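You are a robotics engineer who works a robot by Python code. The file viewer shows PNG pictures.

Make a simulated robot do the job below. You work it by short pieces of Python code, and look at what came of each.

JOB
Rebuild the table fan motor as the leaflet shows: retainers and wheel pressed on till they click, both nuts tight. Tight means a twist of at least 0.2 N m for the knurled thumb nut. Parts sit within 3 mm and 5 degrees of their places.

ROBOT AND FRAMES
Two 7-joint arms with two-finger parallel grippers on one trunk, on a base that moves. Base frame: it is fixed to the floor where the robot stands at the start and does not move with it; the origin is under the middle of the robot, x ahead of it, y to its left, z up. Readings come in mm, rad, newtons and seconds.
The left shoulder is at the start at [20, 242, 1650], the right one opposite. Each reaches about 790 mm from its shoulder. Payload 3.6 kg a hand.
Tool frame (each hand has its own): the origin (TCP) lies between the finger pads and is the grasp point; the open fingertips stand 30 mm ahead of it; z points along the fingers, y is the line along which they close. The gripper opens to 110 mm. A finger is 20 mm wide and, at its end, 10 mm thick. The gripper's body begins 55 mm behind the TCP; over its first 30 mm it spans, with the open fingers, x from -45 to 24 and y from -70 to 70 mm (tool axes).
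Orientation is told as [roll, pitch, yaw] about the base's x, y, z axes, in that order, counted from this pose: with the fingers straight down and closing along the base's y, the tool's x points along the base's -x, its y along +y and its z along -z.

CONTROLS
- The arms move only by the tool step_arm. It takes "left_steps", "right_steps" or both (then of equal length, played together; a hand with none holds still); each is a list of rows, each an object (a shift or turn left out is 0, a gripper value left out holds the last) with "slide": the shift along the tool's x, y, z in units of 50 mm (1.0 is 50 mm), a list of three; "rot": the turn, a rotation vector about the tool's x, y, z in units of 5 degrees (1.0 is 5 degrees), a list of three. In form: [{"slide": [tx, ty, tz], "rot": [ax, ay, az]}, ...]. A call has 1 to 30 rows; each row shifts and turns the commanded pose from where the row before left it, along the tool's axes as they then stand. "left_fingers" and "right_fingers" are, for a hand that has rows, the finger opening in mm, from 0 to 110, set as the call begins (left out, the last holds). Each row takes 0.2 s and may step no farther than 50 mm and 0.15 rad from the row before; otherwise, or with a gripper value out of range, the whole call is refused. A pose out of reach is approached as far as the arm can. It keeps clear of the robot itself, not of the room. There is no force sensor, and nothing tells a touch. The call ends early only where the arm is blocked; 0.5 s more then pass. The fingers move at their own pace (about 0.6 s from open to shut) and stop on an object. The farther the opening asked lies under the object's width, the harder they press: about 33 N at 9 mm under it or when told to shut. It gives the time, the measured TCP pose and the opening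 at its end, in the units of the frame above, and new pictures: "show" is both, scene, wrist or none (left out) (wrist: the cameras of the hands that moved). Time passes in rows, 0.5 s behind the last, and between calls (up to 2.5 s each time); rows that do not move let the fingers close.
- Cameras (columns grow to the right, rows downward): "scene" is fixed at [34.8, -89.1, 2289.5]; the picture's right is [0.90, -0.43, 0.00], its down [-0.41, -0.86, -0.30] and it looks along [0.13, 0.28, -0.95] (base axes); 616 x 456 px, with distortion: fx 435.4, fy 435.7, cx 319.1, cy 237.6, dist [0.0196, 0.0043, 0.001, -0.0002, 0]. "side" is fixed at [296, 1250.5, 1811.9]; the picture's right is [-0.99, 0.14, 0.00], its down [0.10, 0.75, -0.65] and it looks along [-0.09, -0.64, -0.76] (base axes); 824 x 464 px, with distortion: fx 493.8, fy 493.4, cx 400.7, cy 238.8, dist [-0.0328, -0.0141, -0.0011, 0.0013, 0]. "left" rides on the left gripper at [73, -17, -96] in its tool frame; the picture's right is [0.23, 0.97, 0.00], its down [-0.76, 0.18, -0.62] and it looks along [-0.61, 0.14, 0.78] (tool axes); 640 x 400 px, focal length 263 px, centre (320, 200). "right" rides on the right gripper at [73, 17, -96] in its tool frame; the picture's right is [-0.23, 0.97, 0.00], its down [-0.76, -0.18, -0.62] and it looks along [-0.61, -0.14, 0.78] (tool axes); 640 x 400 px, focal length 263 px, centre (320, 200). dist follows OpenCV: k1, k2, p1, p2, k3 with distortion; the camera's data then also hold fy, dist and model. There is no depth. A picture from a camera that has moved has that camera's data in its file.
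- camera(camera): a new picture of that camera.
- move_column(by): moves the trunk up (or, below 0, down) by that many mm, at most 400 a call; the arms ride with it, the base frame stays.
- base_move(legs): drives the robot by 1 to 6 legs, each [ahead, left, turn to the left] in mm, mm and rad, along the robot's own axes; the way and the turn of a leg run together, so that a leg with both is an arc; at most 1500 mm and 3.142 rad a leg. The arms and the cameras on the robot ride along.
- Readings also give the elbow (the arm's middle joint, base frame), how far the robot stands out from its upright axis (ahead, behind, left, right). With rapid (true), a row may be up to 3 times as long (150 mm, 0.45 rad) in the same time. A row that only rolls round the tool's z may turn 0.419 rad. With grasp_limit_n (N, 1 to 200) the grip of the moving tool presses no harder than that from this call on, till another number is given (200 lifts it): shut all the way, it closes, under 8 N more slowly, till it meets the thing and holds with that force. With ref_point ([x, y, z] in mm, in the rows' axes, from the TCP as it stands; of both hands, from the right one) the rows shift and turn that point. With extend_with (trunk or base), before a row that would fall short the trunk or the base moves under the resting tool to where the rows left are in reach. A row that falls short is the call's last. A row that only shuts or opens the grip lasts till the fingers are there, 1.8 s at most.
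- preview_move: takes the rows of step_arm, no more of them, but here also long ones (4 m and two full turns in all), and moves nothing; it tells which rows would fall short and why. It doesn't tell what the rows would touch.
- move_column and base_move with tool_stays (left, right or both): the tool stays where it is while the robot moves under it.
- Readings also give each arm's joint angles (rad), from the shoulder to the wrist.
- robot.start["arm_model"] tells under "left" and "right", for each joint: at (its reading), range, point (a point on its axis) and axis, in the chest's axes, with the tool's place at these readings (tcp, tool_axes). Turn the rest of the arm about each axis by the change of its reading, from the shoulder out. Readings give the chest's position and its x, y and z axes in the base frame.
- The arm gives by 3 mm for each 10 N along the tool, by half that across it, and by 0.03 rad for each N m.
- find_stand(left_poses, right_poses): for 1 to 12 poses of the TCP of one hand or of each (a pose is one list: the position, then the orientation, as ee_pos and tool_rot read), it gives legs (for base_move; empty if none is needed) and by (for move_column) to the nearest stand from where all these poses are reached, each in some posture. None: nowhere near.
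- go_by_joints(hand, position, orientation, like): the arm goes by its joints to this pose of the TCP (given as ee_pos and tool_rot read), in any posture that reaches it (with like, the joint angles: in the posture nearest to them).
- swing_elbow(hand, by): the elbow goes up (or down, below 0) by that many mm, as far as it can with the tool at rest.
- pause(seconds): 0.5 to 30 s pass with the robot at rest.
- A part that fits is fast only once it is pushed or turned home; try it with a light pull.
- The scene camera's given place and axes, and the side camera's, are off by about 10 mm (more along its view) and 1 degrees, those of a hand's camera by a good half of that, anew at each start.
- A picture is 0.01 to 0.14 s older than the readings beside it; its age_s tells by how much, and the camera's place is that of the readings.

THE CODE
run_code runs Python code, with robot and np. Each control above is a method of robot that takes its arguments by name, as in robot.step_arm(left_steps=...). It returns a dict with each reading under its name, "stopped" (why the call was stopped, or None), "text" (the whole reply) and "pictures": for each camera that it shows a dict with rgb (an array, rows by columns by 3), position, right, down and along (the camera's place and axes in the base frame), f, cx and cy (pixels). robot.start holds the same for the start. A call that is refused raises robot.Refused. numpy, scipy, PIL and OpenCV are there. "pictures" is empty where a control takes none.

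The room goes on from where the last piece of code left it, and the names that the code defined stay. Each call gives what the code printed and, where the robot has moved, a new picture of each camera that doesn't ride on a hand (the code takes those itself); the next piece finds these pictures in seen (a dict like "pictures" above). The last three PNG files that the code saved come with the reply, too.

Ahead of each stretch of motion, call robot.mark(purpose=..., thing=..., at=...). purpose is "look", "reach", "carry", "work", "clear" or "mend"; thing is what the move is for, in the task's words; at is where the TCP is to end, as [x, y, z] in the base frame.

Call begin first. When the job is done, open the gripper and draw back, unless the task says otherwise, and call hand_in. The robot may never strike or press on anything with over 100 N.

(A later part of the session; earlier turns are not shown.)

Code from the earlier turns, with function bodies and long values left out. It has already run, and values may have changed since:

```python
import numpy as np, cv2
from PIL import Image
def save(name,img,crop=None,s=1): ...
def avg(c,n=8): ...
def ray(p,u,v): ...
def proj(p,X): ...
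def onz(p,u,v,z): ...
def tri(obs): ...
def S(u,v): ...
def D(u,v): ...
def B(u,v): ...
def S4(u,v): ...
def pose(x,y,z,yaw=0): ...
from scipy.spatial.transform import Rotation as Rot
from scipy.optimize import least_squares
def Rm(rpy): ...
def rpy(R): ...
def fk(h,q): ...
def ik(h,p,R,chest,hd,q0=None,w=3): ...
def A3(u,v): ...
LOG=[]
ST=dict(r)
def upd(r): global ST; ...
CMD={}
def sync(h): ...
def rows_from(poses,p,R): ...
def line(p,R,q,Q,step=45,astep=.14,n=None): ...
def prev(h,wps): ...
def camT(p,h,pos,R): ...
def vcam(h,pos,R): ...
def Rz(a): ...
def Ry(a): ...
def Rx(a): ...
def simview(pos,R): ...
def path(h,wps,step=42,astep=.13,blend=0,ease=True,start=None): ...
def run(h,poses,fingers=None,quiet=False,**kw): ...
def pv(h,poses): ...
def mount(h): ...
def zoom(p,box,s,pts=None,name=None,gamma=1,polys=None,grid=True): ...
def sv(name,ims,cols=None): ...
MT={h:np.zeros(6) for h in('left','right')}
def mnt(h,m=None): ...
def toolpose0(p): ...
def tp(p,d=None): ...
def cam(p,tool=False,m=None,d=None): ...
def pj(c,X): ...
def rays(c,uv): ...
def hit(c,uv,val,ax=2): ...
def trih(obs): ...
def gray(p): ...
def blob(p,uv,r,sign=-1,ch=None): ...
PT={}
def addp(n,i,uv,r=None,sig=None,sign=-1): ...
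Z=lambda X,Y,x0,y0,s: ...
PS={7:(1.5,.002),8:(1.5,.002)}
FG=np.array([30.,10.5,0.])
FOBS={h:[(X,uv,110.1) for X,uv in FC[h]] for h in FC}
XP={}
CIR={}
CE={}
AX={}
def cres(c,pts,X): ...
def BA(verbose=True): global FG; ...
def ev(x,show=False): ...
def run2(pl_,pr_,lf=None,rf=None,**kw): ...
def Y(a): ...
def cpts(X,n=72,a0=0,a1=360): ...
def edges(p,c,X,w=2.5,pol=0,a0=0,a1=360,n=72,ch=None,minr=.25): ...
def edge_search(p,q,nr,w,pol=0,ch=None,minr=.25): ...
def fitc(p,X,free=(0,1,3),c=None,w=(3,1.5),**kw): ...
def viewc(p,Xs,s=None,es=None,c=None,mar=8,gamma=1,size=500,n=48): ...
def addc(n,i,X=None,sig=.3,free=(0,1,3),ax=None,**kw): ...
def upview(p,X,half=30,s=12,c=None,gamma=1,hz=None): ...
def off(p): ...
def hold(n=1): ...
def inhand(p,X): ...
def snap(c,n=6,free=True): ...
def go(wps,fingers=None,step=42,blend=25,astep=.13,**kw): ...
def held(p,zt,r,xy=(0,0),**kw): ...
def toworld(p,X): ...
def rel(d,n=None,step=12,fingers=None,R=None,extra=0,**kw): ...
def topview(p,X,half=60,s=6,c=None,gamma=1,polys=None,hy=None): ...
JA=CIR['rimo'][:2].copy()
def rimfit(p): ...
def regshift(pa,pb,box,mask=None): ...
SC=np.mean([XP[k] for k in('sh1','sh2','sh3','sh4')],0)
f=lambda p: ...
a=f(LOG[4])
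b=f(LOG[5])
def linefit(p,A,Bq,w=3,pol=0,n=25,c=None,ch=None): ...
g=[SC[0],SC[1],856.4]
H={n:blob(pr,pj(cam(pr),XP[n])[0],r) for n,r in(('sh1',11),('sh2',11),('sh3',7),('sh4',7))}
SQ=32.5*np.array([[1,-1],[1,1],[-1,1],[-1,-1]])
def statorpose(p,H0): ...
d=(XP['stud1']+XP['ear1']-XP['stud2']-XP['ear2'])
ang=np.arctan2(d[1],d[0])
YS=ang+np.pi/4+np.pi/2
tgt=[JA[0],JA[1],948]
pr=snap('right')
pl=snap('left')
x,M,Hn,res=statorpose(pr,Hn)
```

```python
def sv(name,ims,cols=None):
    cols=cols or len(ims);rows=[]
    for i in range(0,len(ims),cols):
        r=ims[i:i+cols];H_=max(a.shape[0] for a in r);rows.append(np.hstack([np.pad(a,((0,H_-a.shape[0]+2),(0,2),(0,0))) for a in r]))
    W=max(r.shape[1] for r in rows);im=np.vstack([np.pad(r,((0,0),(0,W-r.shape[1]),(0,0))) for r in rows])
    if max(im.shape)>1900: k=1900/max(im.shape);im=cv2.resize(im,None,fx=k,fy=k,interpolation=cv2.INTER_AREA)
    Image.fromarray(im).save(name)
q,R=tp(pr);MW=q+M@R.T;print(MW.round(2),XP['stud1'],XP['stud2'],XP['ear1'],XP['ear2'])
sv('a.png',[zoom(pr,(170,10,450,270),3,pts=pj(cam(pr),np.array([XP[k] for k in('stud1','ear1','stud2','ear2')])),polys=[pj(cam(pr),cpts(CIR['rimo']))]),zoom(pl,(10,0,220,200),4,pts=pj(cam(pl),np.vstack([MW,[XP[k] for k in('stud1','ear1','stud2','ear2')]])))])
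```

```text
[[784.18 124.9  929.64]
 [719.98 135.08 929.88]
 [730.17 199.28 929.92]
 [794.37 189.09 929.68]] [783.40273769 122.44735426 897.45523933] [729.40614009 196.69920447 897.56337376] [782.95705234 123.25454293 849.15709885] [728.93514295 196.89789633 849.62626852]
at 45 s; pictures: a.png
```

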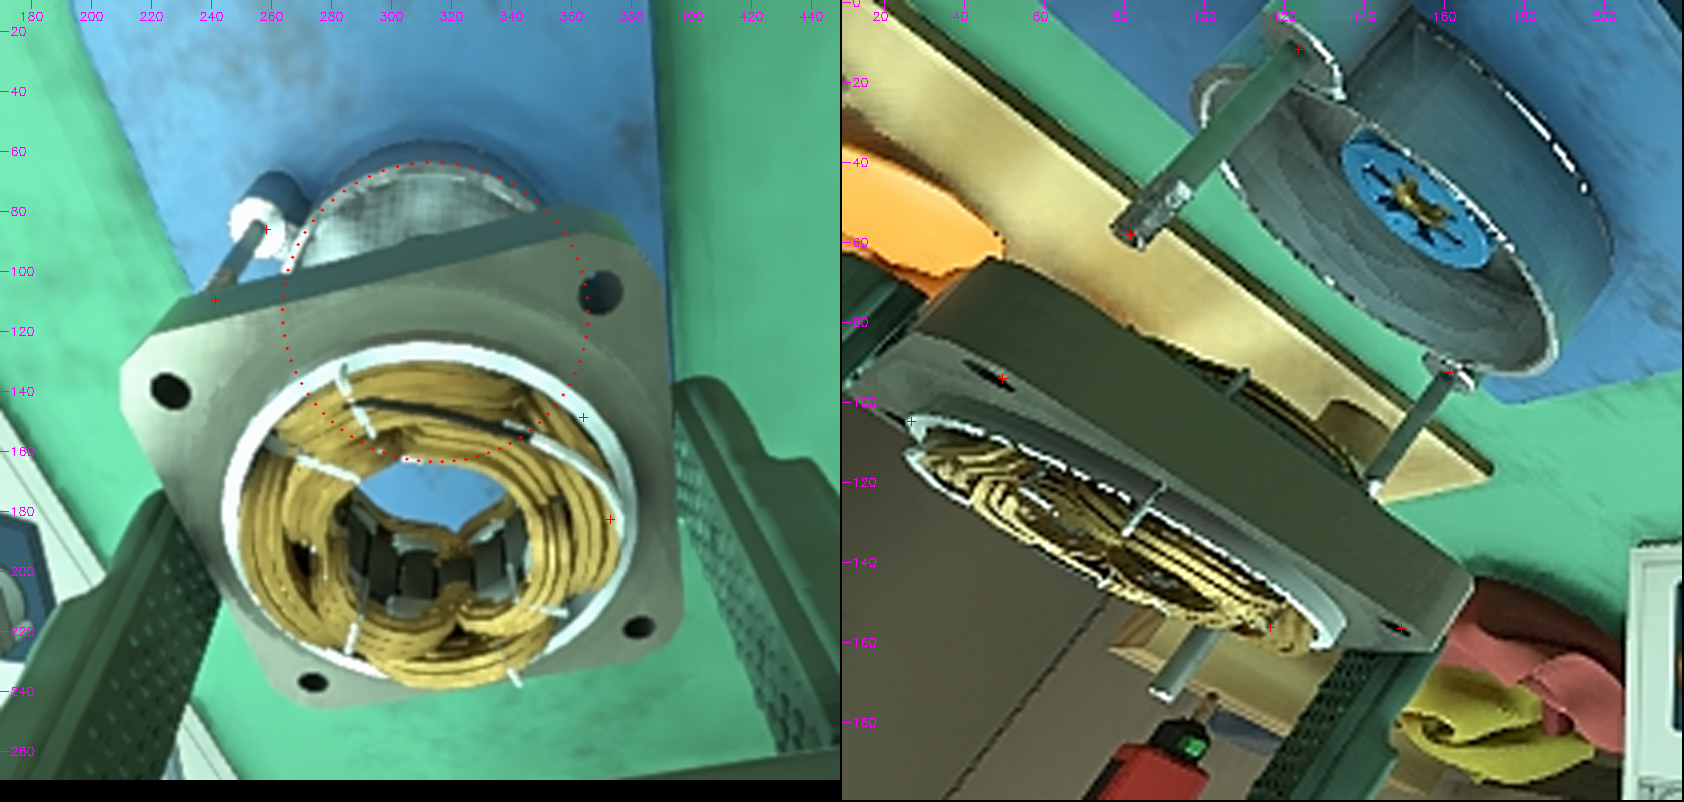

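```python
def cylsil(c,X,r,zs):
    d=np.array(X[:2])-c[0][:2];L=np.linalg.norm(d);d/=L;n=np.array([-d[1],d[0]]);a=np.arcsin(r/L);out=[]
    for s in(1,-1): q=np.array(X[:2])+r*(s*n*np.cos(a)-d*np.sin(a));out.append(np.c_[np.tile(q,(len(zs),1)),zs])
    return out
def cyledges(p,X,r,z0,z1,w=2,n=14,c=None,pol=0,sides=(0,1)):
    c=c or cam(p);zs=np.linspace(z0,z1,n);ax=pj(c,np.c_[np.tile(X[:2],(n,1)),zs]);E=[]
    for k,Sx in enumerate(cylsil(c,X,r,zs)):
        if k not in sides: continue
        q=pj(c,Sx);t=q[-1]-q[0];t/=np.linalg.norm(t);nr=np.array([t[1],-t[0]]);nr*=np.sign((q[0]-ax[0])@nr)
        ok=(q[:,0]>2)&(q[:,0]<637)&(q[:,1]>2)
        if ok.sum()>2: e=edge_search(p,q[ok],np.tile(nr,(ok.sum(),1)),w,pol,minr=.4);E.append(np.c_[e,np.full(len(e),1-2*k)])
    return np.vstack(E)
def cylres(c,E,X):
    def g(uv):
        d=rays(c,uv)[:,:2];d/=np.linalg.norm(d,axis=1)[:,None];v=np.array(X[:2])-c[0][:2];return v[0]*d[:,1]-v[1]*d[:,0]
    a=g(E[:,:2]);gx=(g(E[:,:2]+[.1,0])-a)*10;gy=(g(E[:,:2]+[0,.1])-a)*10
    return (a-E[:,2]*X[2])/np.hypot(gx,gy)
def cylfit(p,X,r,z0,z1,w=(3,1.5),c=None,**kw):
    """lateral offset (mm, + = to the left of the line of sight) and radius"""
    c=c or cam(p);X=np.array(X[:2],float);d=X-c[0][:2];d/=np.linalg.norm(d);n=np.array([-d[1],d[0]]);v=np.array([0,r])
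    for ww in w:
        E=cyledges(p,X+v[0]*n,v[1],z0,z1,ww,c=c,**kw);s=least_squares(lambda v:np.r_[cylres(c,E,[*(X+v[0]*n),v[1]]),(v[1]-r)*.3],v,loss='cauchy',f_scale=.25);v=s.x
    return v,X+v[0]*n,E[np.abs(s.fun[:-1])<.6]
CY={};CYE={};TPO=[]
def addy(n,i,X,r,z0,z1,ax=None,sig=.3,**kw):
    v,Xf,E=cylfit(LOG[i],X,r,z0,z1,**kw);CY.setdefault(n,np.array([*Xf,v[1]]));CYE.setdefault(n,{})[i]=(E,sig)
    if ax: AX[n]=ax
    print(n,i,v.round(2),len(E));lo=E[:,:2].min(0)-8;hi=E[:,:2].max(0)+8
    return zoom(LOG[i],(*lo,*hi),max(1,int(300/max(hi-lo))),polys=[E[:,:2]])
def BA(verbose=True,show=()):
    global FG
    pts=[n for n,o in PT.items() if len(o)>1];cs=[n for n in CE if CE[n]];ys=[n for n in CYE if CYE[n]]
    ids=sorted({i for n in pts for i in PT[n]}|{i for n in cs for i in CE[n]}|{i for n in ys for i in CYE[n]}|{i for t in TPO for i in t[:2]})
    for n in pts:
        if n not in XP: XP[n]=trih([(LOG[i],v[0]) for i,v in PT[n].items()])[0]
    for i in ids: tp(LOG[i])
    x0=np.r_[MT['left'],MT['right'],FG,np.concatenate([LOG[i]['d'] for i in ids]),np.concatenate([XP[n] for n in pts]),np.concatenate([CIR[n] for n in cs]),np.concatenate([CY[n] for n in ys])]
    o1=15+6*len(ids);o2=o1+3*len(pts);o3=o2+4*len(cs);ix={i:np.arange(15+6*k,21+6*k) for k,i in enumerate(ids)};mi={'left':np.arange(6),'right':np.arange(6,12)}
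    blocks=[]
    def B_(name,idx,fn): blocks.append((name,np.concatenate(idx),fn))
    for h in mi:
        B_(None,[mi[h]],lambda v:v/[7,7,7,.01,.01,.01])
        B_('fing'+h,[mi[h],np.arange(12,15)],lambda v,h=h:(pj(mnt(h,v[:6]),np.array([[np.sign(X[0])*v[7],np.sign(X[1])*(g/2+v[8]),v[6]] for X,uv,g in FOBS[h]]))-np.array([uv for X,uv,g in FOBS[h]])).ravel()/.4)
    B_(None,[np.arange(12,15)],lambda v:(v-[30,10,0])/[.7,.7,.6])
    cv=lambda i,v:cam(LOG[i],m=v[:6],d=v[6:12]);ci=lambda i:[mi[LOG[i]['cam']],ix[i]]
    for i in ids: s=PS.get(i,(.6,.001));B_(None,[ix[i]],lambda v,s=s:v/np.repeat(s,3))
    for k,n in enumerate(pts):
        for i,(uv,s) in PT[n].items(): B_((n,i),ci(i)+[o1+3*k+np.arange(3)],lambda v,i=i,uv=uv,s=s:(pj(cv(i,v),v[12:])[0]-uv)/s)
    first={}
    def link(n,idx):
        if n in AX:
            if AX[n] in first: B_(None,[idx[:2],first[AX[n]]],lambda v:(v[:2]-v[2:])/.05)
            else: first[AX[n]]=idx[:2]
    for k,n in enumerate(cs):
        idx=o2+4*k+np.arange(4);B_(None,[idx],lambda v,c0=np.array(CIR[n]):(v-c0)/20);link(n,idx)
        for i,(q,s) in CE[n].items(): B_((n,i),ci(i)+[idx],lambda v,i=i,q=q,s=s:cres(cv(i,v),q,v[12:])/s/np.sqrt(max(1,len(q)/8)))
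    for k,n in enumerate(ys):
        idx=o3+3*k+np.arange(3);B_(None,[idx],lambda v,c0=np.array(CY[n]):(v-c0)/20);link(n,idx)
        for i,(q,s) in CYE[n].items(): B_((n,i),ci(i)+[idx],lambda v,i=i,q=q,s=s:cylres(cv(i,v),q,v[12:])/s/np.sqrt(max(1,len(q)/4)))
    for (il,ir,Xc,uv,s) in TPO:   # Xc: point in the right CAMERA's frame, seen by the left camera
        def fn(v,il=il,ir=ir,Xc=Xc,uv=uv,s=s): c=cv(ir,v[12:]);return (pj(cv(il,v),c[0]+c[1]@Xc)[0]-uv)/s
        B_(('tool',il),ci(il)+ci(ir),fn)
    x=x0.copy();N=len(x)
    for it in range(5):
        Hs=np.zeros((N,N));gs=np.zeros(N);cost=0;det={}
        for name,idx,fn in blocks:
            v=x[idx];r=fn(v);Jm=np.stack([(fn(v+1e-5*e)-r)/1e-5 for e in np.eye(len(v))],1)
            chi=(r**2).sum();w=1 if name is None else 1/np.sqrt(1+chi/(3*min(len(r),8)));cost+=w*chi
            np.add.at(Hs,(idx[:,None],idx[None]),w*Jm.T@Jm);np.add.at(gs,idx,w*Jm.T@r)
            if name is not None: det.setdefault(name[0] if isinstance(name,tuple) else name,[]).append((name[1] if isinstance(name,tuple) else 0,round(float(np.sqrt(chi/min(len(r),8))),1)))
        dx=-np.linalg.solve(Hs,gs);x+=dx
        if np.abs(dx).max()<.01: break
    sd=np.sqrt(np.diag(np.linalg.inv(Hs)));MT['left'],MT['right'],FG=x[:6],x[6:12],x[12:15]
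    for i in ids: LOG[i]['d']=x[ix[i]]
    for k,n in enumerate(pts): XP[n]=x[o1+3*k:o1+3*k+3]
    for k,n in enumerate(cs): CIR[n]=x[o2+4*k:o2+4*k+4]
    for k,n in enumerate(ys): CY[n]=x[o3+3*k:o3+3*k+3]
    print('cost',round(cost,1),'L',x[:6].round(4),'R',x[6:12].round(4),sd[6:9].round(2),'FG',FG.round(2))
    for i in ids[-3:]: print(i,LOG[i]['d'][:3].round(2),(LOG[i]['d'][3:]*1e3).round(1),end=' | ')
    print()
    for n in show:
        v=XP[n] if n in pts else CIR[n] if n in cs else CY[n] if n in ys else np.zeros(0);print(n,v.round(2),det[n])
ims=[]
for i in(0,9,15,37,33,14,16,24,26): ims.append(addy('st2',i,XP['ear2'],2.4,856,878,ax='s2'))
for i in(0,1,10,9,33,37): ims.append(addy('st1',i,XP['ear1'],2.4,856,878,ax='s1'))
ims.append(addy('st1',36,XP['ear1']+[1.3,0,0],2.4,860,878,ax='s1'))
ims.append(addc('rimo',36,CIR['rimo']+[1,0,0,0],pol=0,a0=200,a1=300,w=(3,1.5),free=(0,1)))
for i in(37,33,24,26): ims.append(addc('rimo',i,pol=-1,w=(2.5,1.2),free=(0,1)))
for i in(36,14,16,24,26): ims.append(addc('e1o' if i==36 else 'e2o',i,[*XP['ear1' if i==36 else 'ear2'],7.2],pol=-1,ax='s1' if i==36 else 's2'))
sv('a.png',ims,7)
sv('b.png',[zoom(pl,(30,80,70,110),14),zoom(pl,(130,140,170,170),14)])
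```

```text
st2 0 [0.27 1.99] 27
st2 9 [0.05 2.27] 20
st2 15 [0.03 2.27] 23
st2 37 [0.48 2.13] 21
st2 33 [0.34 2.22] 17
st2 14 [-0.05  2.11] 19
st2 16 [-0.05  2.16] 28
st2 24 [0.26 2.1 ] 19
st2 26 [0.11 2.16] 28
st1 0 [-0.08  2.1 ] 28
st1 1 [-0.26  1.93] 28
st1 10 [-0.41  2.13] 28
st1 9 [0.04 2.16] 18
st1 33 [0.26 2.16] 20
st1 37 [0.31 2.18] 19
st1 36 [-0.88  2.07] 28
rimo 36 [757.68 159.46 849.25  37.76] 66 0.24
rimo 37 [756.61 159.18 849.25  37.76] 37 0.27
rimo 33 [756.53 159.38 849.25  37.76] 52 0.25
rimo 24 [756.4  160.07 849.25  37.76] 50 0.27
rimo 26 [755.36 159.7  849.25  37.76] 28 0.26
e1o 36 [784.76 122.34 849.16   6.43] 60 0.25
e2o 14 [729.12 197.01 849.63   6.25] 57 0.22
e2o 16 [729.21 197.11 849.63   6.23] 43 0.19
e2o 24 [729.25 197.41 849.63   6.26] 44 0.21
e2o 26 [728.89 196.2  849.63   6.91] 34 0.32
at 45 s; pictures: a.png, b.png
```

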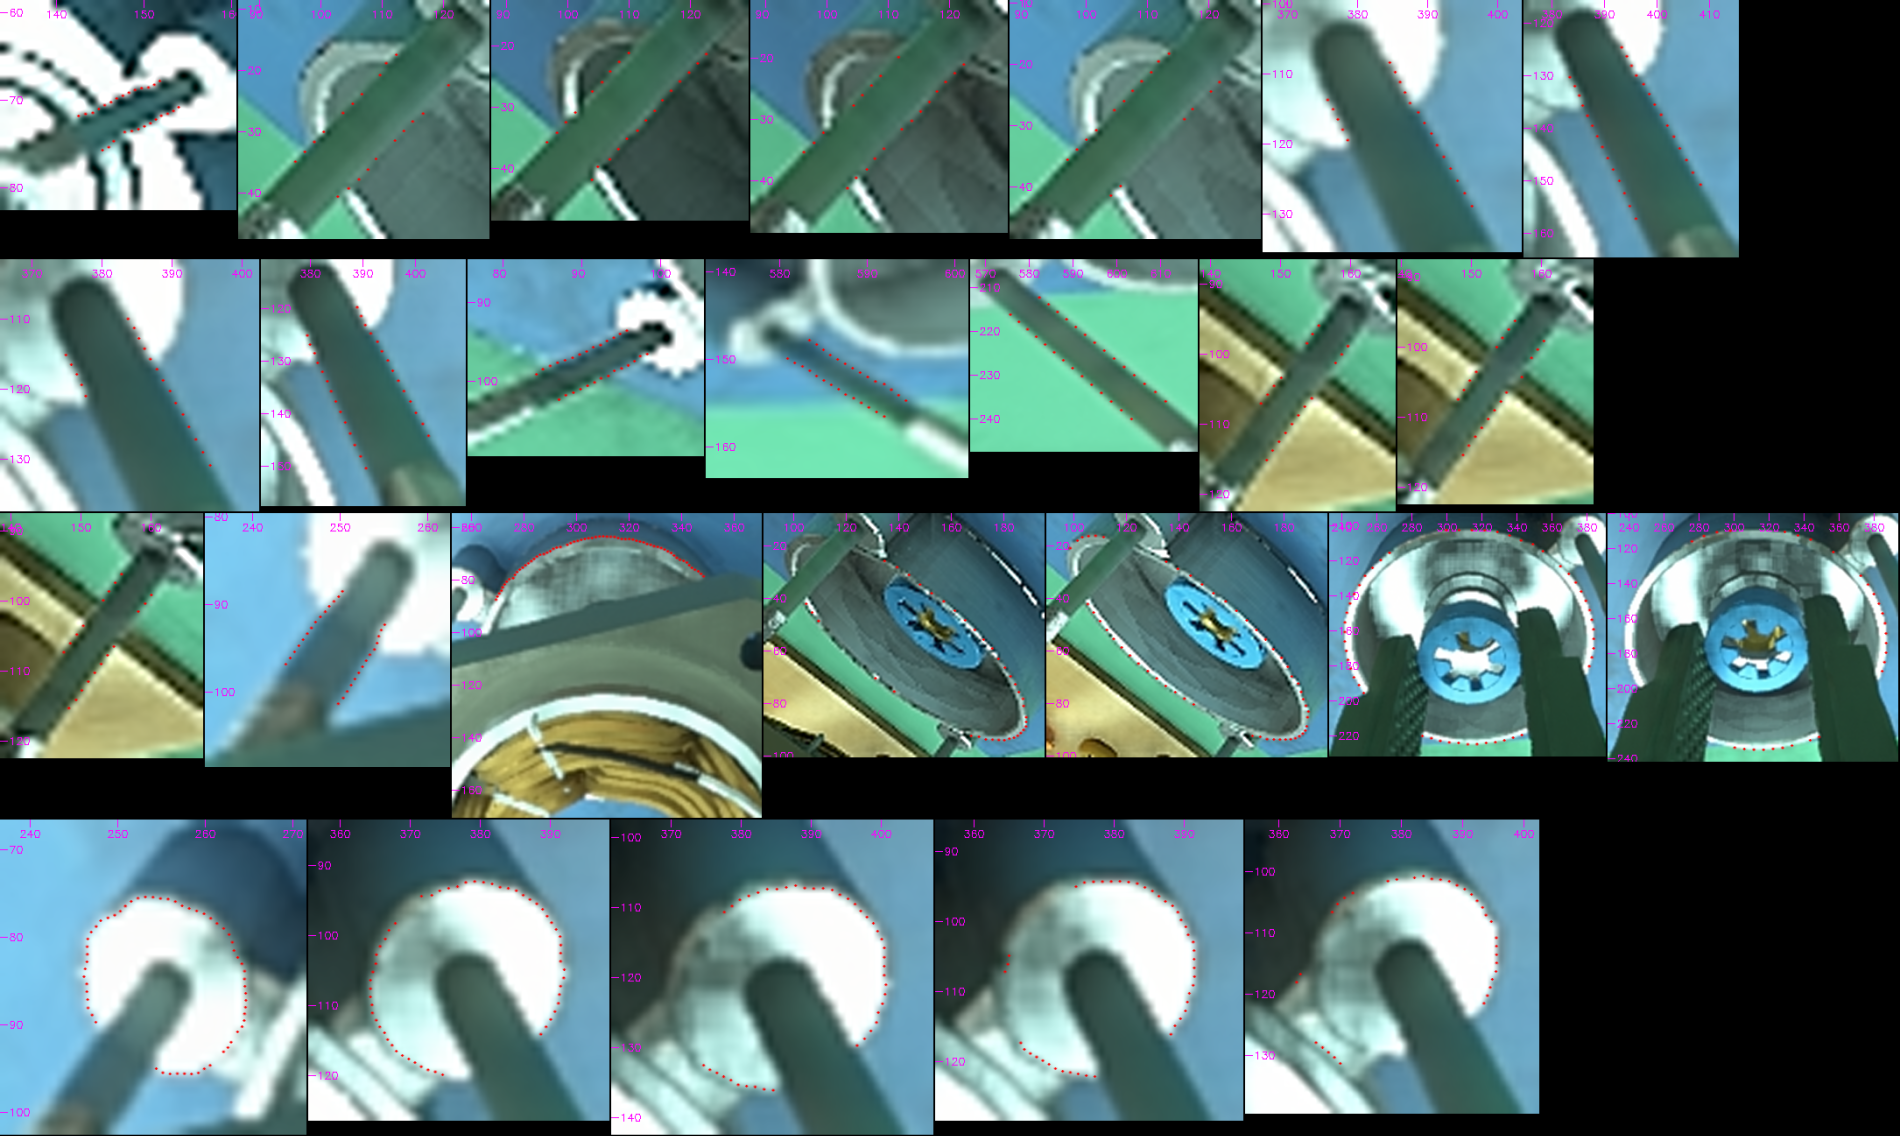

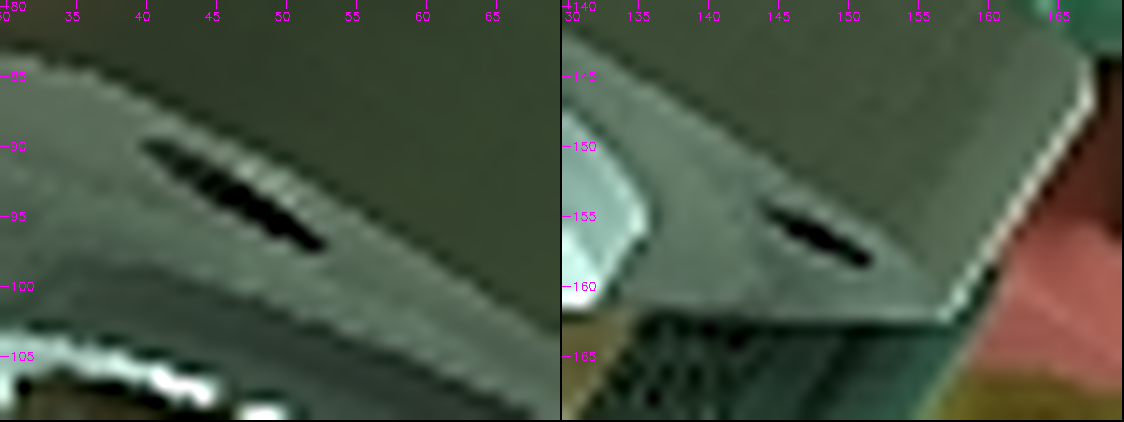

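```python
del CE['e2o'][26],CE['rimo'][26]
def tocam(p,Xt): t,C=cam(p,tool=True);return (np.array(Xt)-t)@C
Mc=tocam(pr,M);TPO+=[(37,36,Mc[2],np.array([46.4,93.5]),.4),(37,36,Mc[3],np.array([147.8,156.4]),.4)]
PS[36]=(.8,.0012)
BA(show=('rimo','st1','st2','e1o','e2o','tool','stud1','stud2'))
c=cam(pr);MW=c[0]+Mc@c[1].T;print(MW.round(2),off(pr))
ST1,ST2=CY['st1'][:2],CY['st2'][:2];print(np.linalg.norm(ST1-ST2),(ST1+ST2)/2)
dd=(ST1+ST2)/2-(MW[0,:2]+MW[2,:2])/2;a1=np.arctan2(*(ST1-ST2)[::-1]);a2=np.arctan2(*(MW[0,:2]-MW[2,:2])[::-1]);print(dd,a1-a2,a1)
```

```text
cost 353.0 L [-9.2003  1.109   7.7927  0.0027  0.0069  0.0031] R [0.9333 3.2042 2.789  0.0047 0.0027 0.0013] [0.26 0.19 0.59] FG [29.3   9.64  1.05]
34 [ 0.42 -0.32  0.6 ] [-0.1 -0.1  0.1] | 36 [-1.28  0.46  0.35] [0.2 0.4 0.1] | 37 [-0.15  0.27 -0.25] [ 0.   0.1 -0.1] | 
rimo [756.35 160.   849.44  37.76] [(0, 0.9), (1, 1.0), (2, 0.8), (9, 0.9), (10, 1.1), (14, 0.9), (15, 0.9), (16, 0.9), (18, 0.8), (36, 0.8), (37, 0.9), (33, 0.8), (24, 0.8)]
st1 [783.2  122.87   2.11] [(0, 0.3), (1, 0.4), (10, 0.1), (9, 0.2), (33, 0.3), (37, 0.2), (36, 0.5)]
st2 [729.19 197.04   2.17] [(0, 0.6), (9, 0.7), (15, 0.7), (37, 0.4), (33, 0.6), (14, 0.5), (16, 0.3), (24, 0.4), (26, 0.3)]
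e1o [783.21 122.85 850.1    6.43] [(36, 0.9)]
e2o [729.16 197.11 850.14   6.22] [(14, 0.7), (16, 0.7), (24, 0.8)]
tool [] [(37, 0.4), (37, 0.4)]
stud1 [783.53 122.48 897.62] [(1, 0.8), (0, 0.4), (9, 0.7)]
stud2 [729.57 196.7  897.68] [(0, 0.8), (2, 0.3), (9, 0.1)]
[[782.86 125.36 930.08]
 [718.66 135.56 930.35]
 [728.87 199.76 930.4 ]
 [793.06 189.55 930.14]] (array([-0.6770736 ,  3.072484  , -0.21117509]), array([ 0.00228098,  0.00218597, -0.00420197]))
91.75314658204267 [756.19782514 159.95144077]
[ 0.33506417 -2.60842901] 0.0016527091459480614 -0.941389267191094
at 45 s; pictures: none, as the robot has not moved
```

```python
p,Q=CMD['right'];Q2=Rz(.0017)@Q
run('right',[(p+[.35,-2.6,-6],Q2),(p+[.35,-2.6,-11],Q2)])
pr=snap('right');pl=snap('left');i,j=pr['id'],pl['id'];print(i,j)
x,M,Hn,res=statorpose(pr,Hn);Mc=tocam(pr,M);print(x.round(4))
ims=[addc('rimo',i,CIR['rimo']+[1,0,0,0],pol=0,a0=205,a1=290,w=(3,1.5),free=(0,1)),addc('e1o',i,CIR['e1o']+[1,0,0,0],pol=-1),addc('rimo',j,pol=-1,w=(2.5,1.2),free=(0,1)),addy('st2',j,ST2,2.15,856,878),addy('st1',j,ST1,2.15,852,868)]
c=cam(pr);MW=c[0]+Mc@c[1].T;uv=pj(cam(pl),MW)
def slit(p,uv):
    g=gray(p);u0,v0=np.round(uv).astype(int);ys,xs=np.mgrid[v0-7:v0+8,u0-10:u0+11];w=np.clip(32-g[ys,xs],0,18);return np.array([(xs*w).sum(),(ys*w).sum()])/w.sum()
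print([slit(LOG[37],q).round(2) for q in((46,93),(148,156))])
h2,h3=slit(pl,uv[2]+[-2,0]),slit(pl,uv[3]);print(h2,h3,uv[2:])
sv('a.png',ims+[zoom(pl,(20,20,190,170),5,pts=[h2,h3])],3)
```

```text
t 46.2 pos [755.9, 158.5, 936.1] err [-0.9  2.2 -0.9] [ 0.0026  0.0036 -0.0059] gap 82.1 q [0.78, 0.187, -0.88, 1.494, 1.51, -2.307, 0.354] chest [318.2, 208.5, 1300.6] None []
38 39
[-0.5381 -0.1203 17.5592 -0.0024  0.0003 -0.0019]
rimo 38 [759.31 160.33 849.44  37.76] 34 0.3
e1o 38 [782.74 122.23 850.1    6.19] 61 0.27
rimo 39 [756.4  159.87 849.44  37.76] 34 0.31
st2 39 [0.19 2.09] 22
st1 39 [0.   2.17] 23
[array([47.43, 94.19]), array([146.15, 160.65])]
[59.64984202 83.71650962] [154.31775084 146.61424375] [[ 60.00533286  81.46570655]
 [155.08528494 145.2751999 ]]
at 46 s; pictures: scene, side, a.png
```

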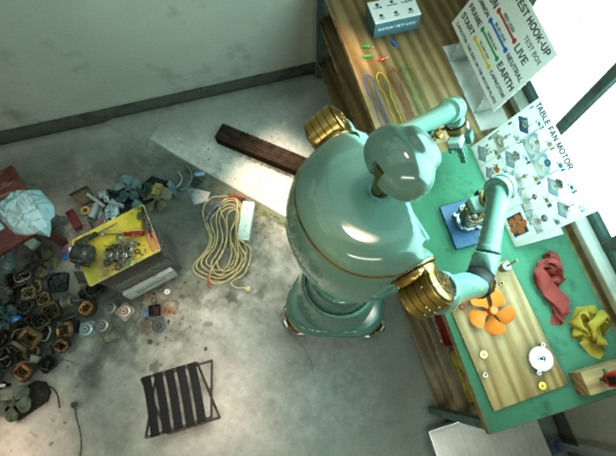

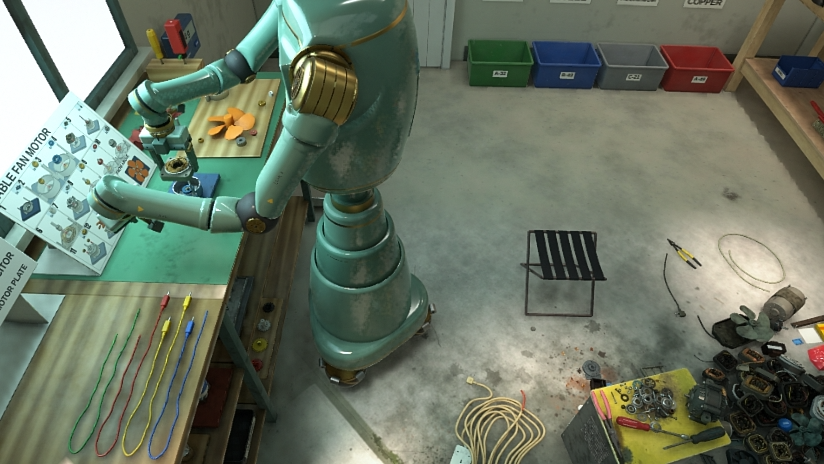

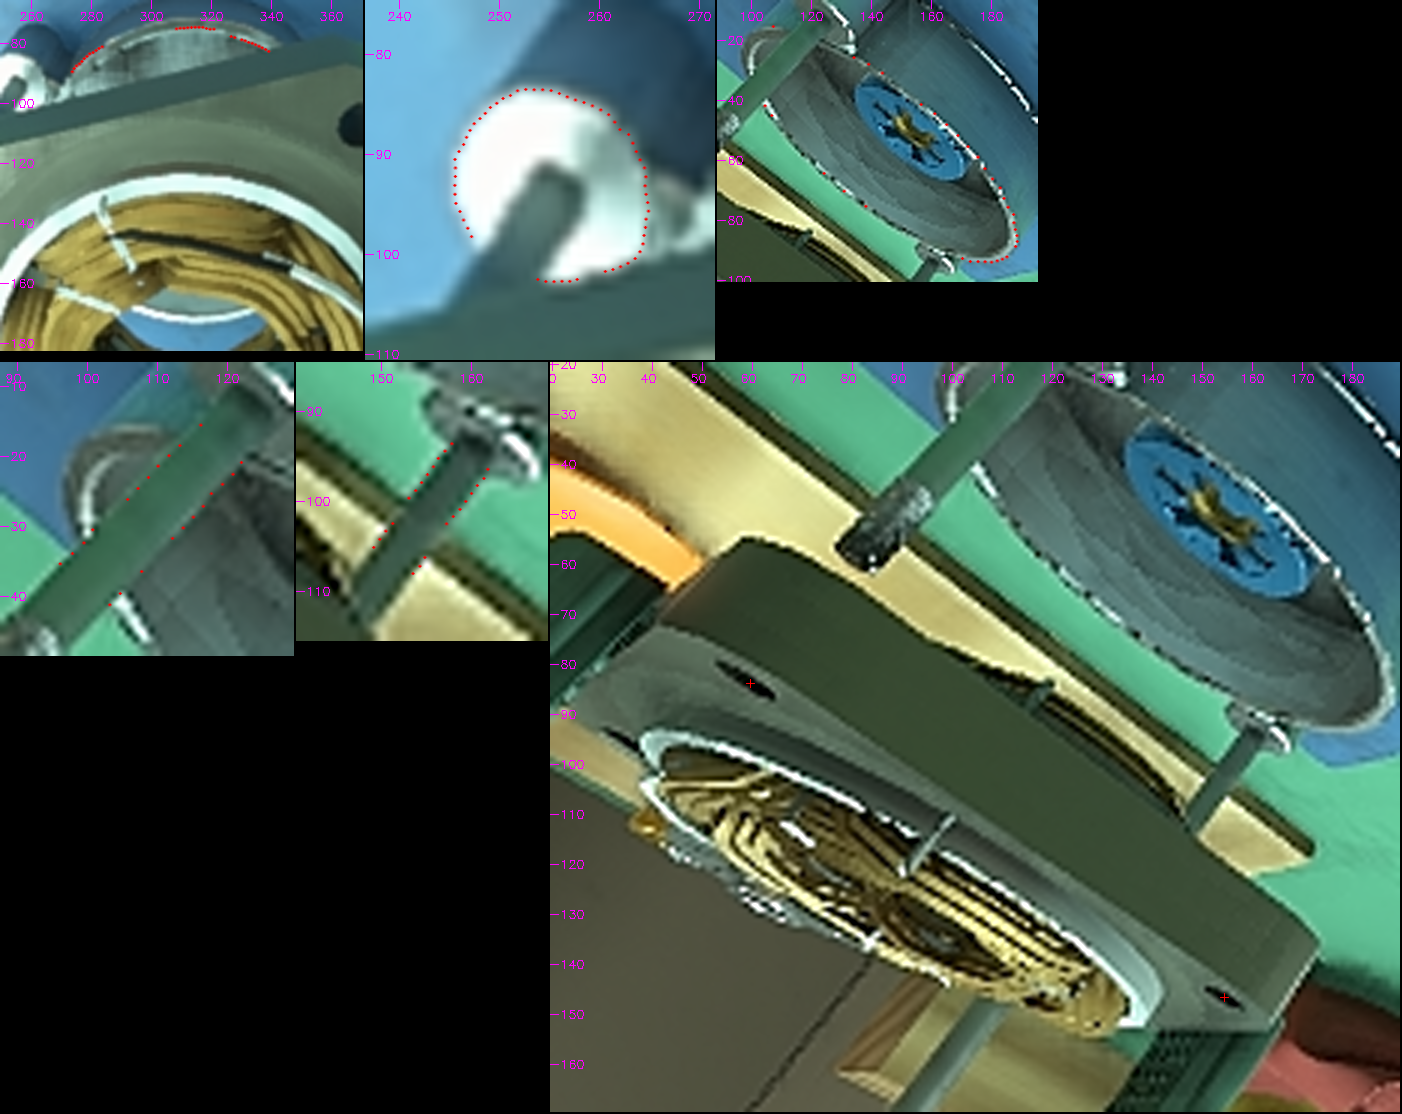

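```python
del CE['rimo'][38]
TPO+=[(39,38,Mc[2],np.array([58.7,83.1]),.4),(39,38,Mc[3],np.array([154.1,146.5]),.4)];PS[38]=(.8,.0012)
BA(show=('e1o','tool'))
c=cam(pr);MW=c[0]+Mc@c[1].T;print(MW.round(2),off(pr))
ST1,ST2=CY['st1'][:2],CY['st2'][:2]
dd=(ST1+ST2)/2-(MW[0,:2]+MW[2,:2])/2;a1=np.arctan2(*(ST1-ST2)[::-1]);a2=np.arctan2(*(MW[0,:2]-MW[2,:2])[::-1]);print(dd,a1-a2,a1)
```

```text
cost 374.5 L [-9.2076  1.1139  7.6646  0.0028  0.0069  0.0029] R [0.9547 3.214  2.648  0.0046 0.0026 0.0013] [0.25 0.19 0.57] FG [29.19  9.64  1.06]
37 [-0.12  0.2  -0.31] [ 0.   0.1 -0.1] | 38 [-0.06  0.24  1.24] [0.2 0.  0. ] | 39 [-0.08  0.35  0.02] [-0.1  0.2  0.2] | 
e1o [783.22 122.8  850.01   6.35] [(36, 0.9), (38, 1.0)]
tool [] [(37, 0.4), (37, 0.5), (39, 0.3), (39, 0.2)]
[[783.45 122.72 919.7 ]
 [719.25 132.88 920.08]
 [729.41 197.08 920.18]
 [793.61 186.92 919.8 ]] (array([-0.47449482,  3.05211731,  0.35265759]), array([ 0.00225554,  0.00319588, -0.00598071]))
[-0.2236839   0.01866931] 0.0007798576733317741 -0.9416515356944247
at 46 s; pictures: none, as the robot has not moved
```

```python
robot.mark(purpose='carry',thing='stator',at=[756.2,160,884])
p,Q=CMD['right'];run('right',[(p+[-.1,0,-z],Q) for z in(2.5,5,8,12,17)])
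e=np.array(ST['right_ee_pos'])-CMD['right'][0];pr=snap('right');x,M,Hn,res=statorpose(pr,Hn);print(x.round(3),off(pr))
if off(pr)[0][2]<2 and abs(x[2]-17.6)<1:
    run('right',[(p+[-.1,0,-z],Q) for z in(25,35,44,50,53,55)])
    pr=snap('right',free=False);print(off(pr))
pl=snap('left')
sv('a.png',[zoom(pr,(170,40,450,270),3),upview(pl,[*JA,870],60,7)])
```

```text
t 47.6 pos [756.2, 157.9, 919.4] err [-0.5  1.6 -0.6] [ 0.0033  0.0015 -0.0059] gap 82.1 q [0.757, 0.182, -0.88, 1.463, 1.44, -2.236, 0.288] chest [318.2, 208.7, 1300.6] None []
[-0.316 -0.129 16.696 -0.005  0.01  -0.005] (array([ 0.08699444,  1.33478238, -0.27675331]), array([ 0.00316316,  0.00193394, -0.00580685]))
t 49.0 pos [756.0, 159.4, 882.3] err [-0.7  3.1  0.3] [ 0.0002  0.001  -0.0059] gap 82.1 q [0.724, 0.166, -0.901, 1.372, 1.307, -2.086, 0.164] chest [317.7, 208.5, 1300.7] None []
(array([-0.92444842,  2.58402021,  0.45472004]), array([ 0.00024792,  0.00074669, -0.00653039]))
at 49 s; pictures: scene, side, a.png
```

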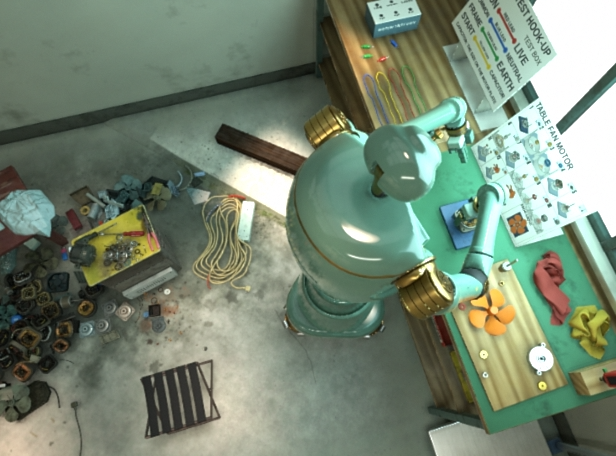

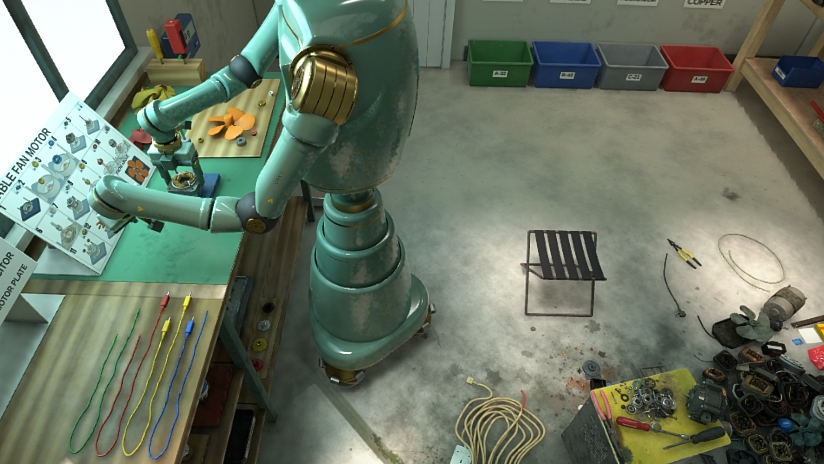

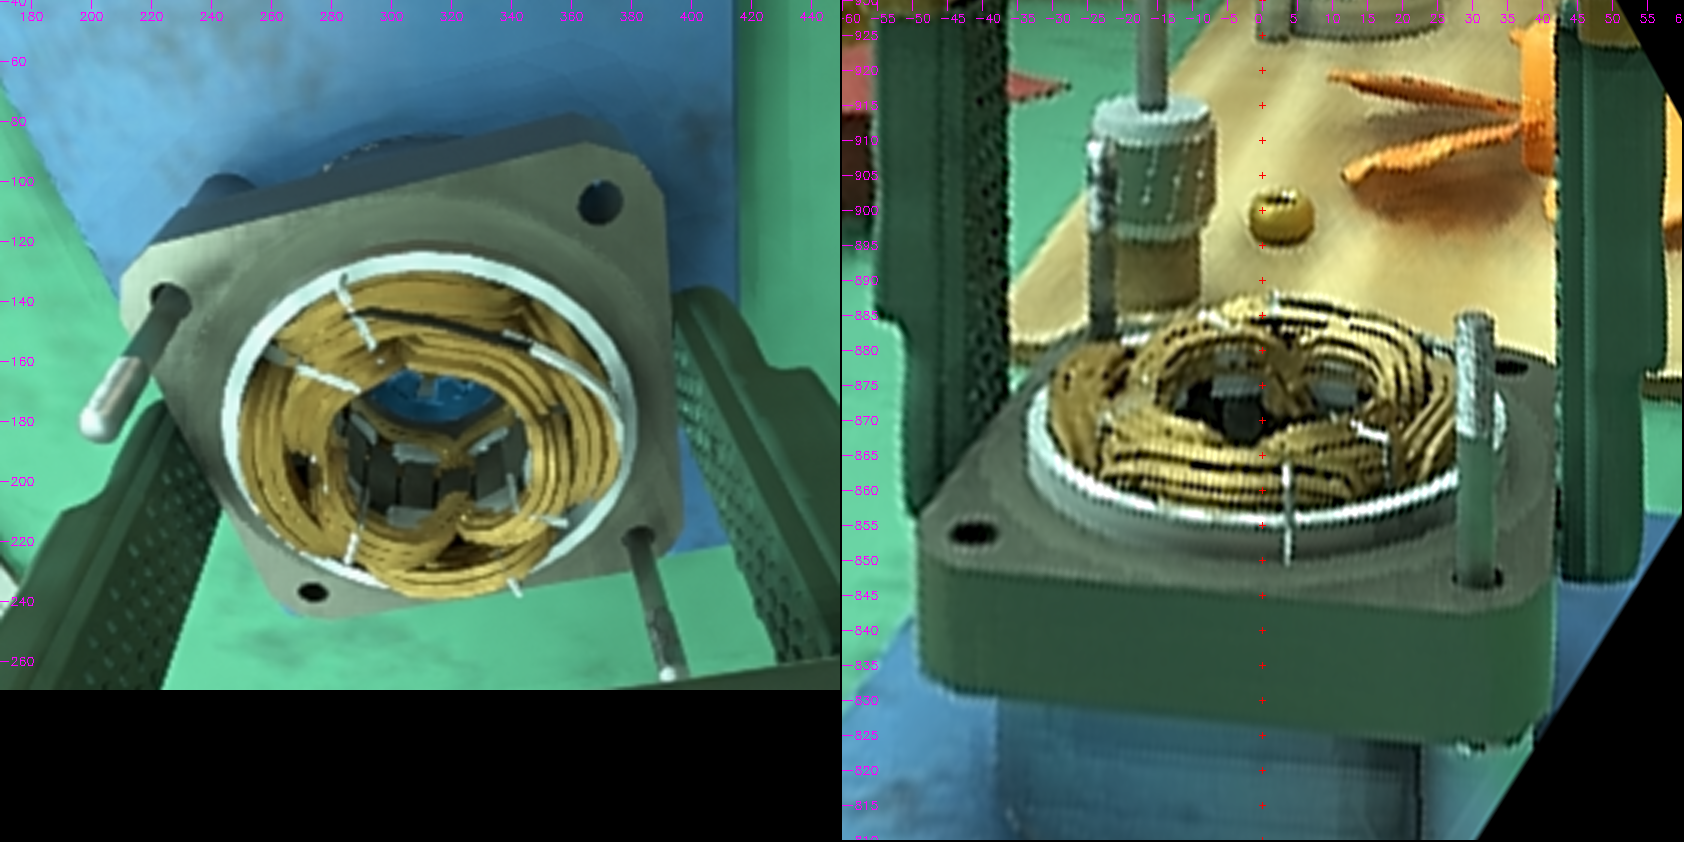

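```python
pa,pb=pr,pl
rel([0,0,-2],n=1)
pr=snap('right',free=False);pl=snap('left');print(off(pr))
print('jig plate in right cam',regshift(pa,pr,(395,60,440,125)),'stud',regshift(pa,pr,(190,150,225,195)))
print('left: stator',regshift(pb,pl,(120,85,165,125)),'static',regshift(pb,pl,(200,40,280,100)))
c=cam(pl);dj=np.array([np.cos(-.156),np.sin(-.156),0]);nj=np.array([-dj[1],dj[0],0]);Jc=np.array([*CIR['rimo'][:2],0])
for z in(865,849):
    e=linefit(pl,Jc+nj*41-dj*25+[0,0,z],Jc+nj*41+dj*28+[0,0,z],w=3);d=rays(c,e);t=((Jc+nj*41-c[0])@nj)/(d@nj);print(np.median((c[0]+d*t[:,None])[:,2]))
```

```text
t 49.5 pos [756.0, 159.6, 882.3] err [-0.7  3.3  2.3] [ 0.0002  0.001  -0.0059] gap 82.1 q [0.724, 0.164, -0.901, 1.368, 1.306, -2.082, 0.161] chest [318.1, 208.2, 1299.7] None []
(array([-0.9139739,  2.811421 ,  2.4276378]), array([ 0.00048727,  0.00052361, -0.00637157]))
jig plate in right cam (array([ 0.4 , -0.13], dtype=float32), 0.95) stud (array([-0.6, -0.1], dtype=float32), 0.97)
left: stator (array([ 0.75, -0.07], dtype=float32), 0.95) static (array([0.46, 0.12], dtype=float32), 0.98)
866.0669861848279
850.1195199216382
at 49 s; pictures: scene, side
```

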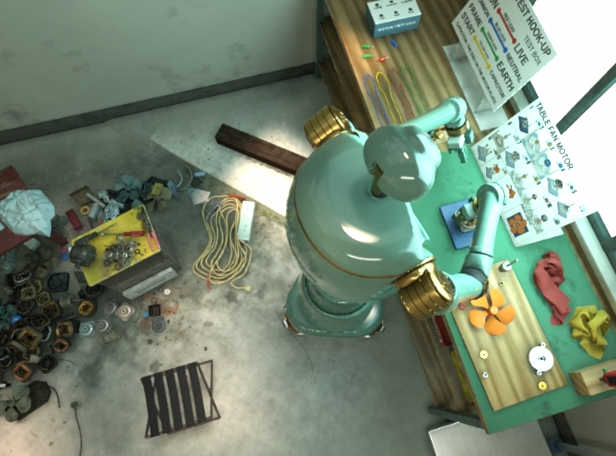

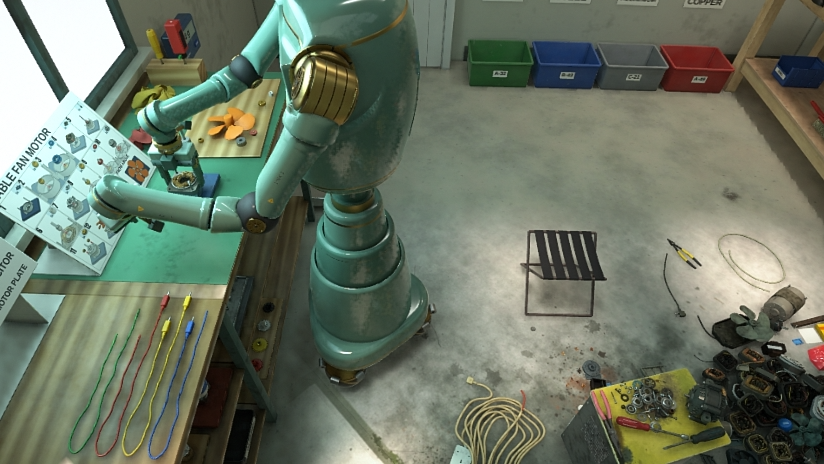

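```python
p,Q=CMD['right']
robot.mark(purpose='clear',thing='stator',at=[756,160,945])
run('right',[(p+[0,0,z],Q) for z in(2,2,10,36,66)],fingers=94)
OFF=np.array([-.5,1.3,0.]);tgt=[787.8,-40.6,975]
robot.mark(purpose='reach',thing='rotor',at=tgt)
go([((775,60,985),Y(.65)),((*tgt[:2],988),Y(0.0)),(tgt,Y(0))],fingers=28,step=40,blend=14,astep=.14)
pr=snap('right');pl=snap('left');print(pr['id'],off(pr))
sv('a.png',[zoom(pr,(200,20,440,260),4),upview(pl,[*JA,870],60,7)])
```

```text
t 50.9 pos [756.3, 158.1, 946.3] err [-0.4  1.8  0.3] [ 0.0005 -0.0031 -0.0069] gap 94.3 q [0.782, 0.183, -0.862, 1.515, 1.538, -2.356, 0.387] chest [317.8, 207.9, 1299.5] None []
t 54.3 pos [787.5, -41.7, 974.9] err [-0.8  0.2 -0.1] [ 0.003  0.003 -0.001] gap 28.1 q [0.773, 0.632, -0.693, 1.616, 1.733, -2.283, 1.473] chest [318.1, 207.4, 1298.4] None []
45 (array([-0.36845205,  0.50771011, -0.33296919]), array([ 0.00336955,  0.00151844, -0.00148546]))
at 54 s; pictures: scene, side, a.png
```

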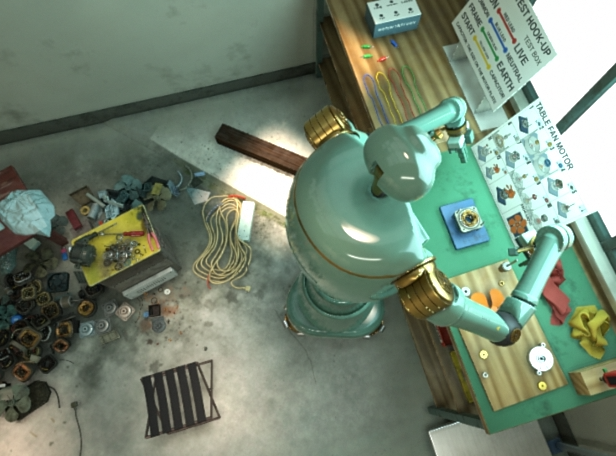

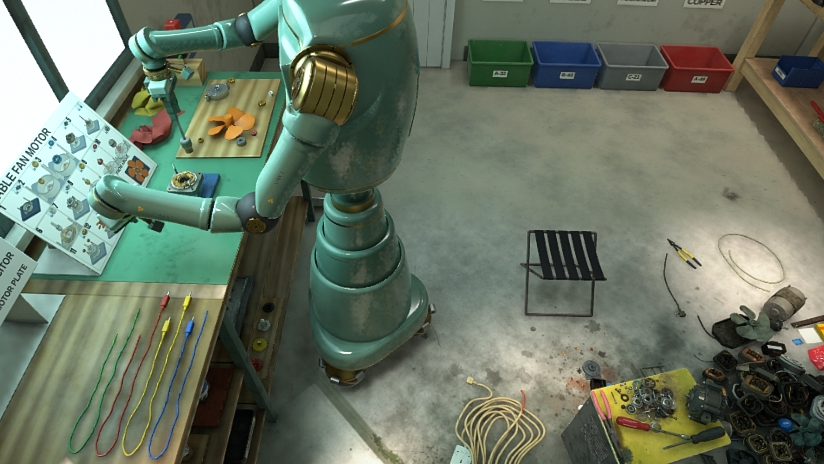

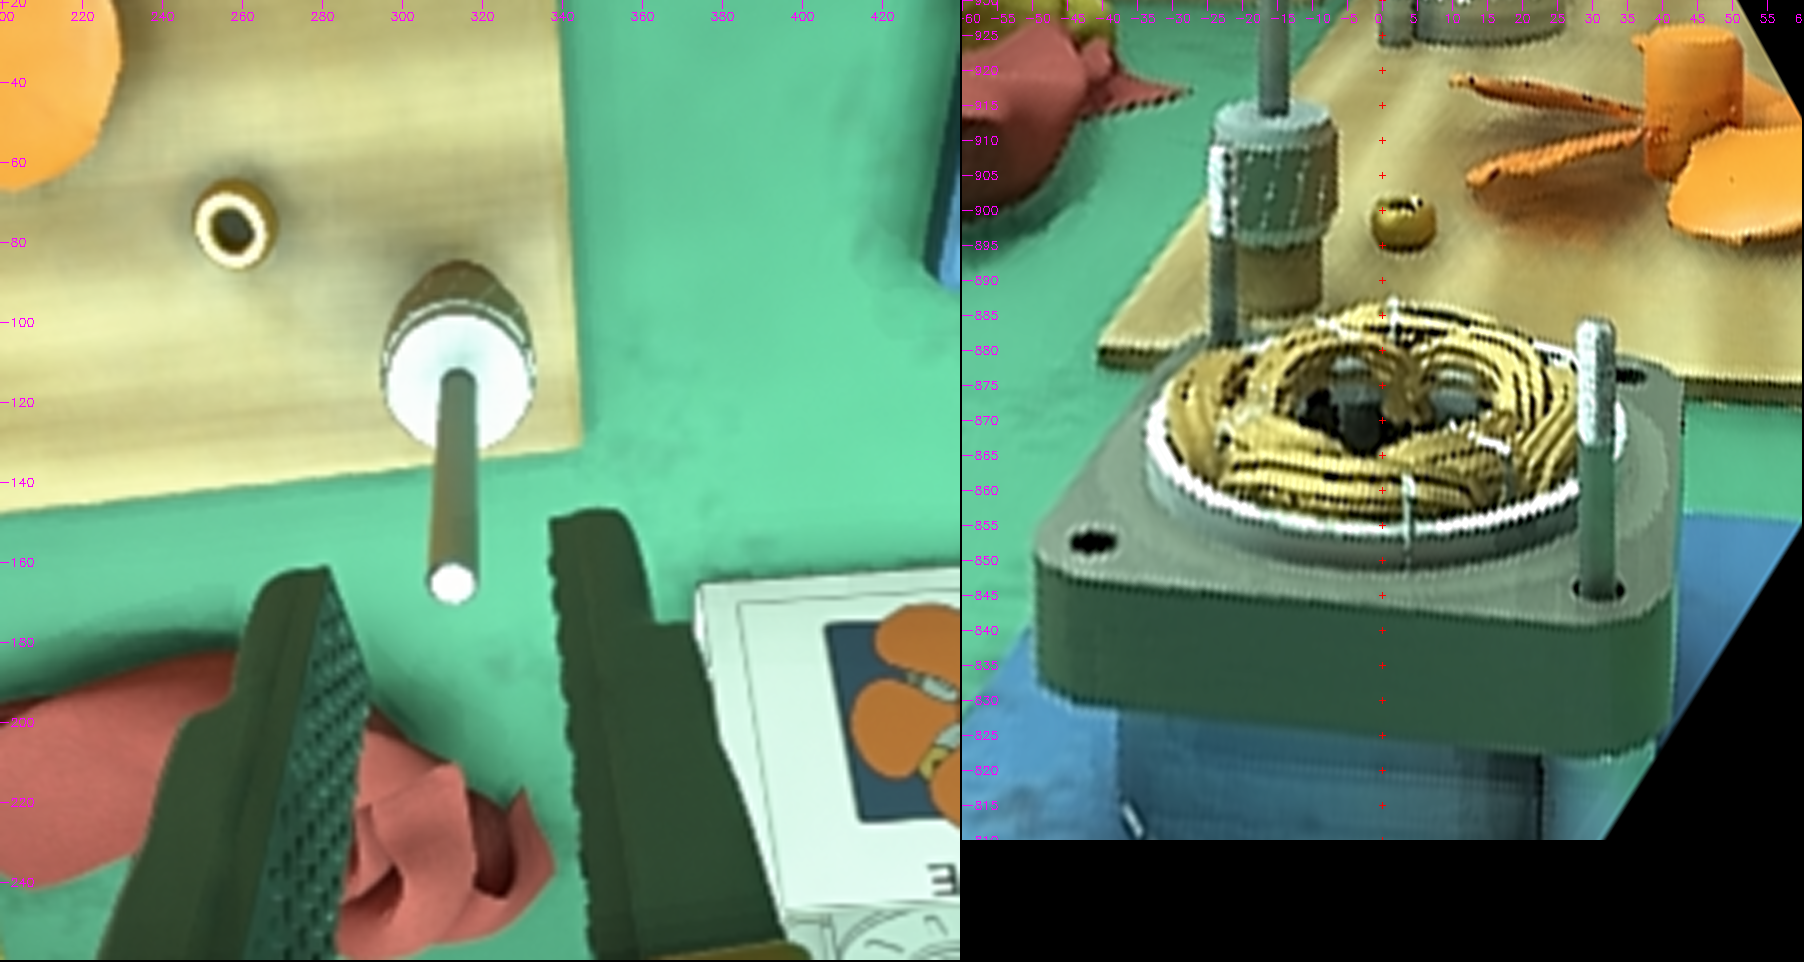

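```python
i,j=45,46
ims=[addc('rot',45,[787.5,-40.6,859.4,14],pol=-1,w=(3,1.5)),addc('rot',10,pol=-1,w=(3,1.5),a0=90,a1=270),addc('bBi',45,[757,-85,823.3,4.8],pol=1,w=(4,2,1),ax='bB'),addc('bBo',45,CIR['bBi']+[0,0,0,2.5],pol=-1,ax='bB')]
addp('rtip',45,blob(pr,(312.7,165.3),7.5,1),sig=.3);addp('c2',45,(344.7,131),sig=.6)
for k in(9,33,46):
    uv=pj(cam(LOG[k]),np.array([788,-40.6,936.5]))[0];ims.append(zoom(LOG[k],(uv[0]-12,uv[1]-12,uv[0]+12,uv[1]+12),12,pts=uv))
    for z0,z1 in((864,890),(905,932)): print(k,z0,cylfit(LOG[k],(787.8,-40.6),4,z0,z1)[0].round(2))
for z0,z1 in((875,900),(905,930)): print(45,z0,cylfit(pr,(787.8,-40.6),4,z0,z1)[0].round(2))
ims+=[addy('st2',j,ST2,2.15,868,880),addy('st1',j,ST1,2.15,870,880)]
sv('a.png',ims,5)
```

```text
rot 45 [789.6  -42.26 859.4   14.13] 61 0.21
rot 10 [789.03 -41.04 859.4   14.08] 72 0.16
bBi 45 [758.15 -85.35 823.3    4.68] 72 0.15
bBo 45 [758.05 -85.45 823.3    7.4 ] 72 0.12
9 864 [1.18 3.79]
9 905 [0.06 2.53]
33 864 [0.95 3.8 ]
33 905 [-0.26  2.52]
46 864 [0.77 3.84]
46 905 [0.89 3.87]
45 875 [-1.15  3.59]
45 905 [-1.07  3.67]
st2 46 [-0.31  2.24] 25
st1 46 [-0.15  2.09] 28
at 54 s; pictures: a.png
```

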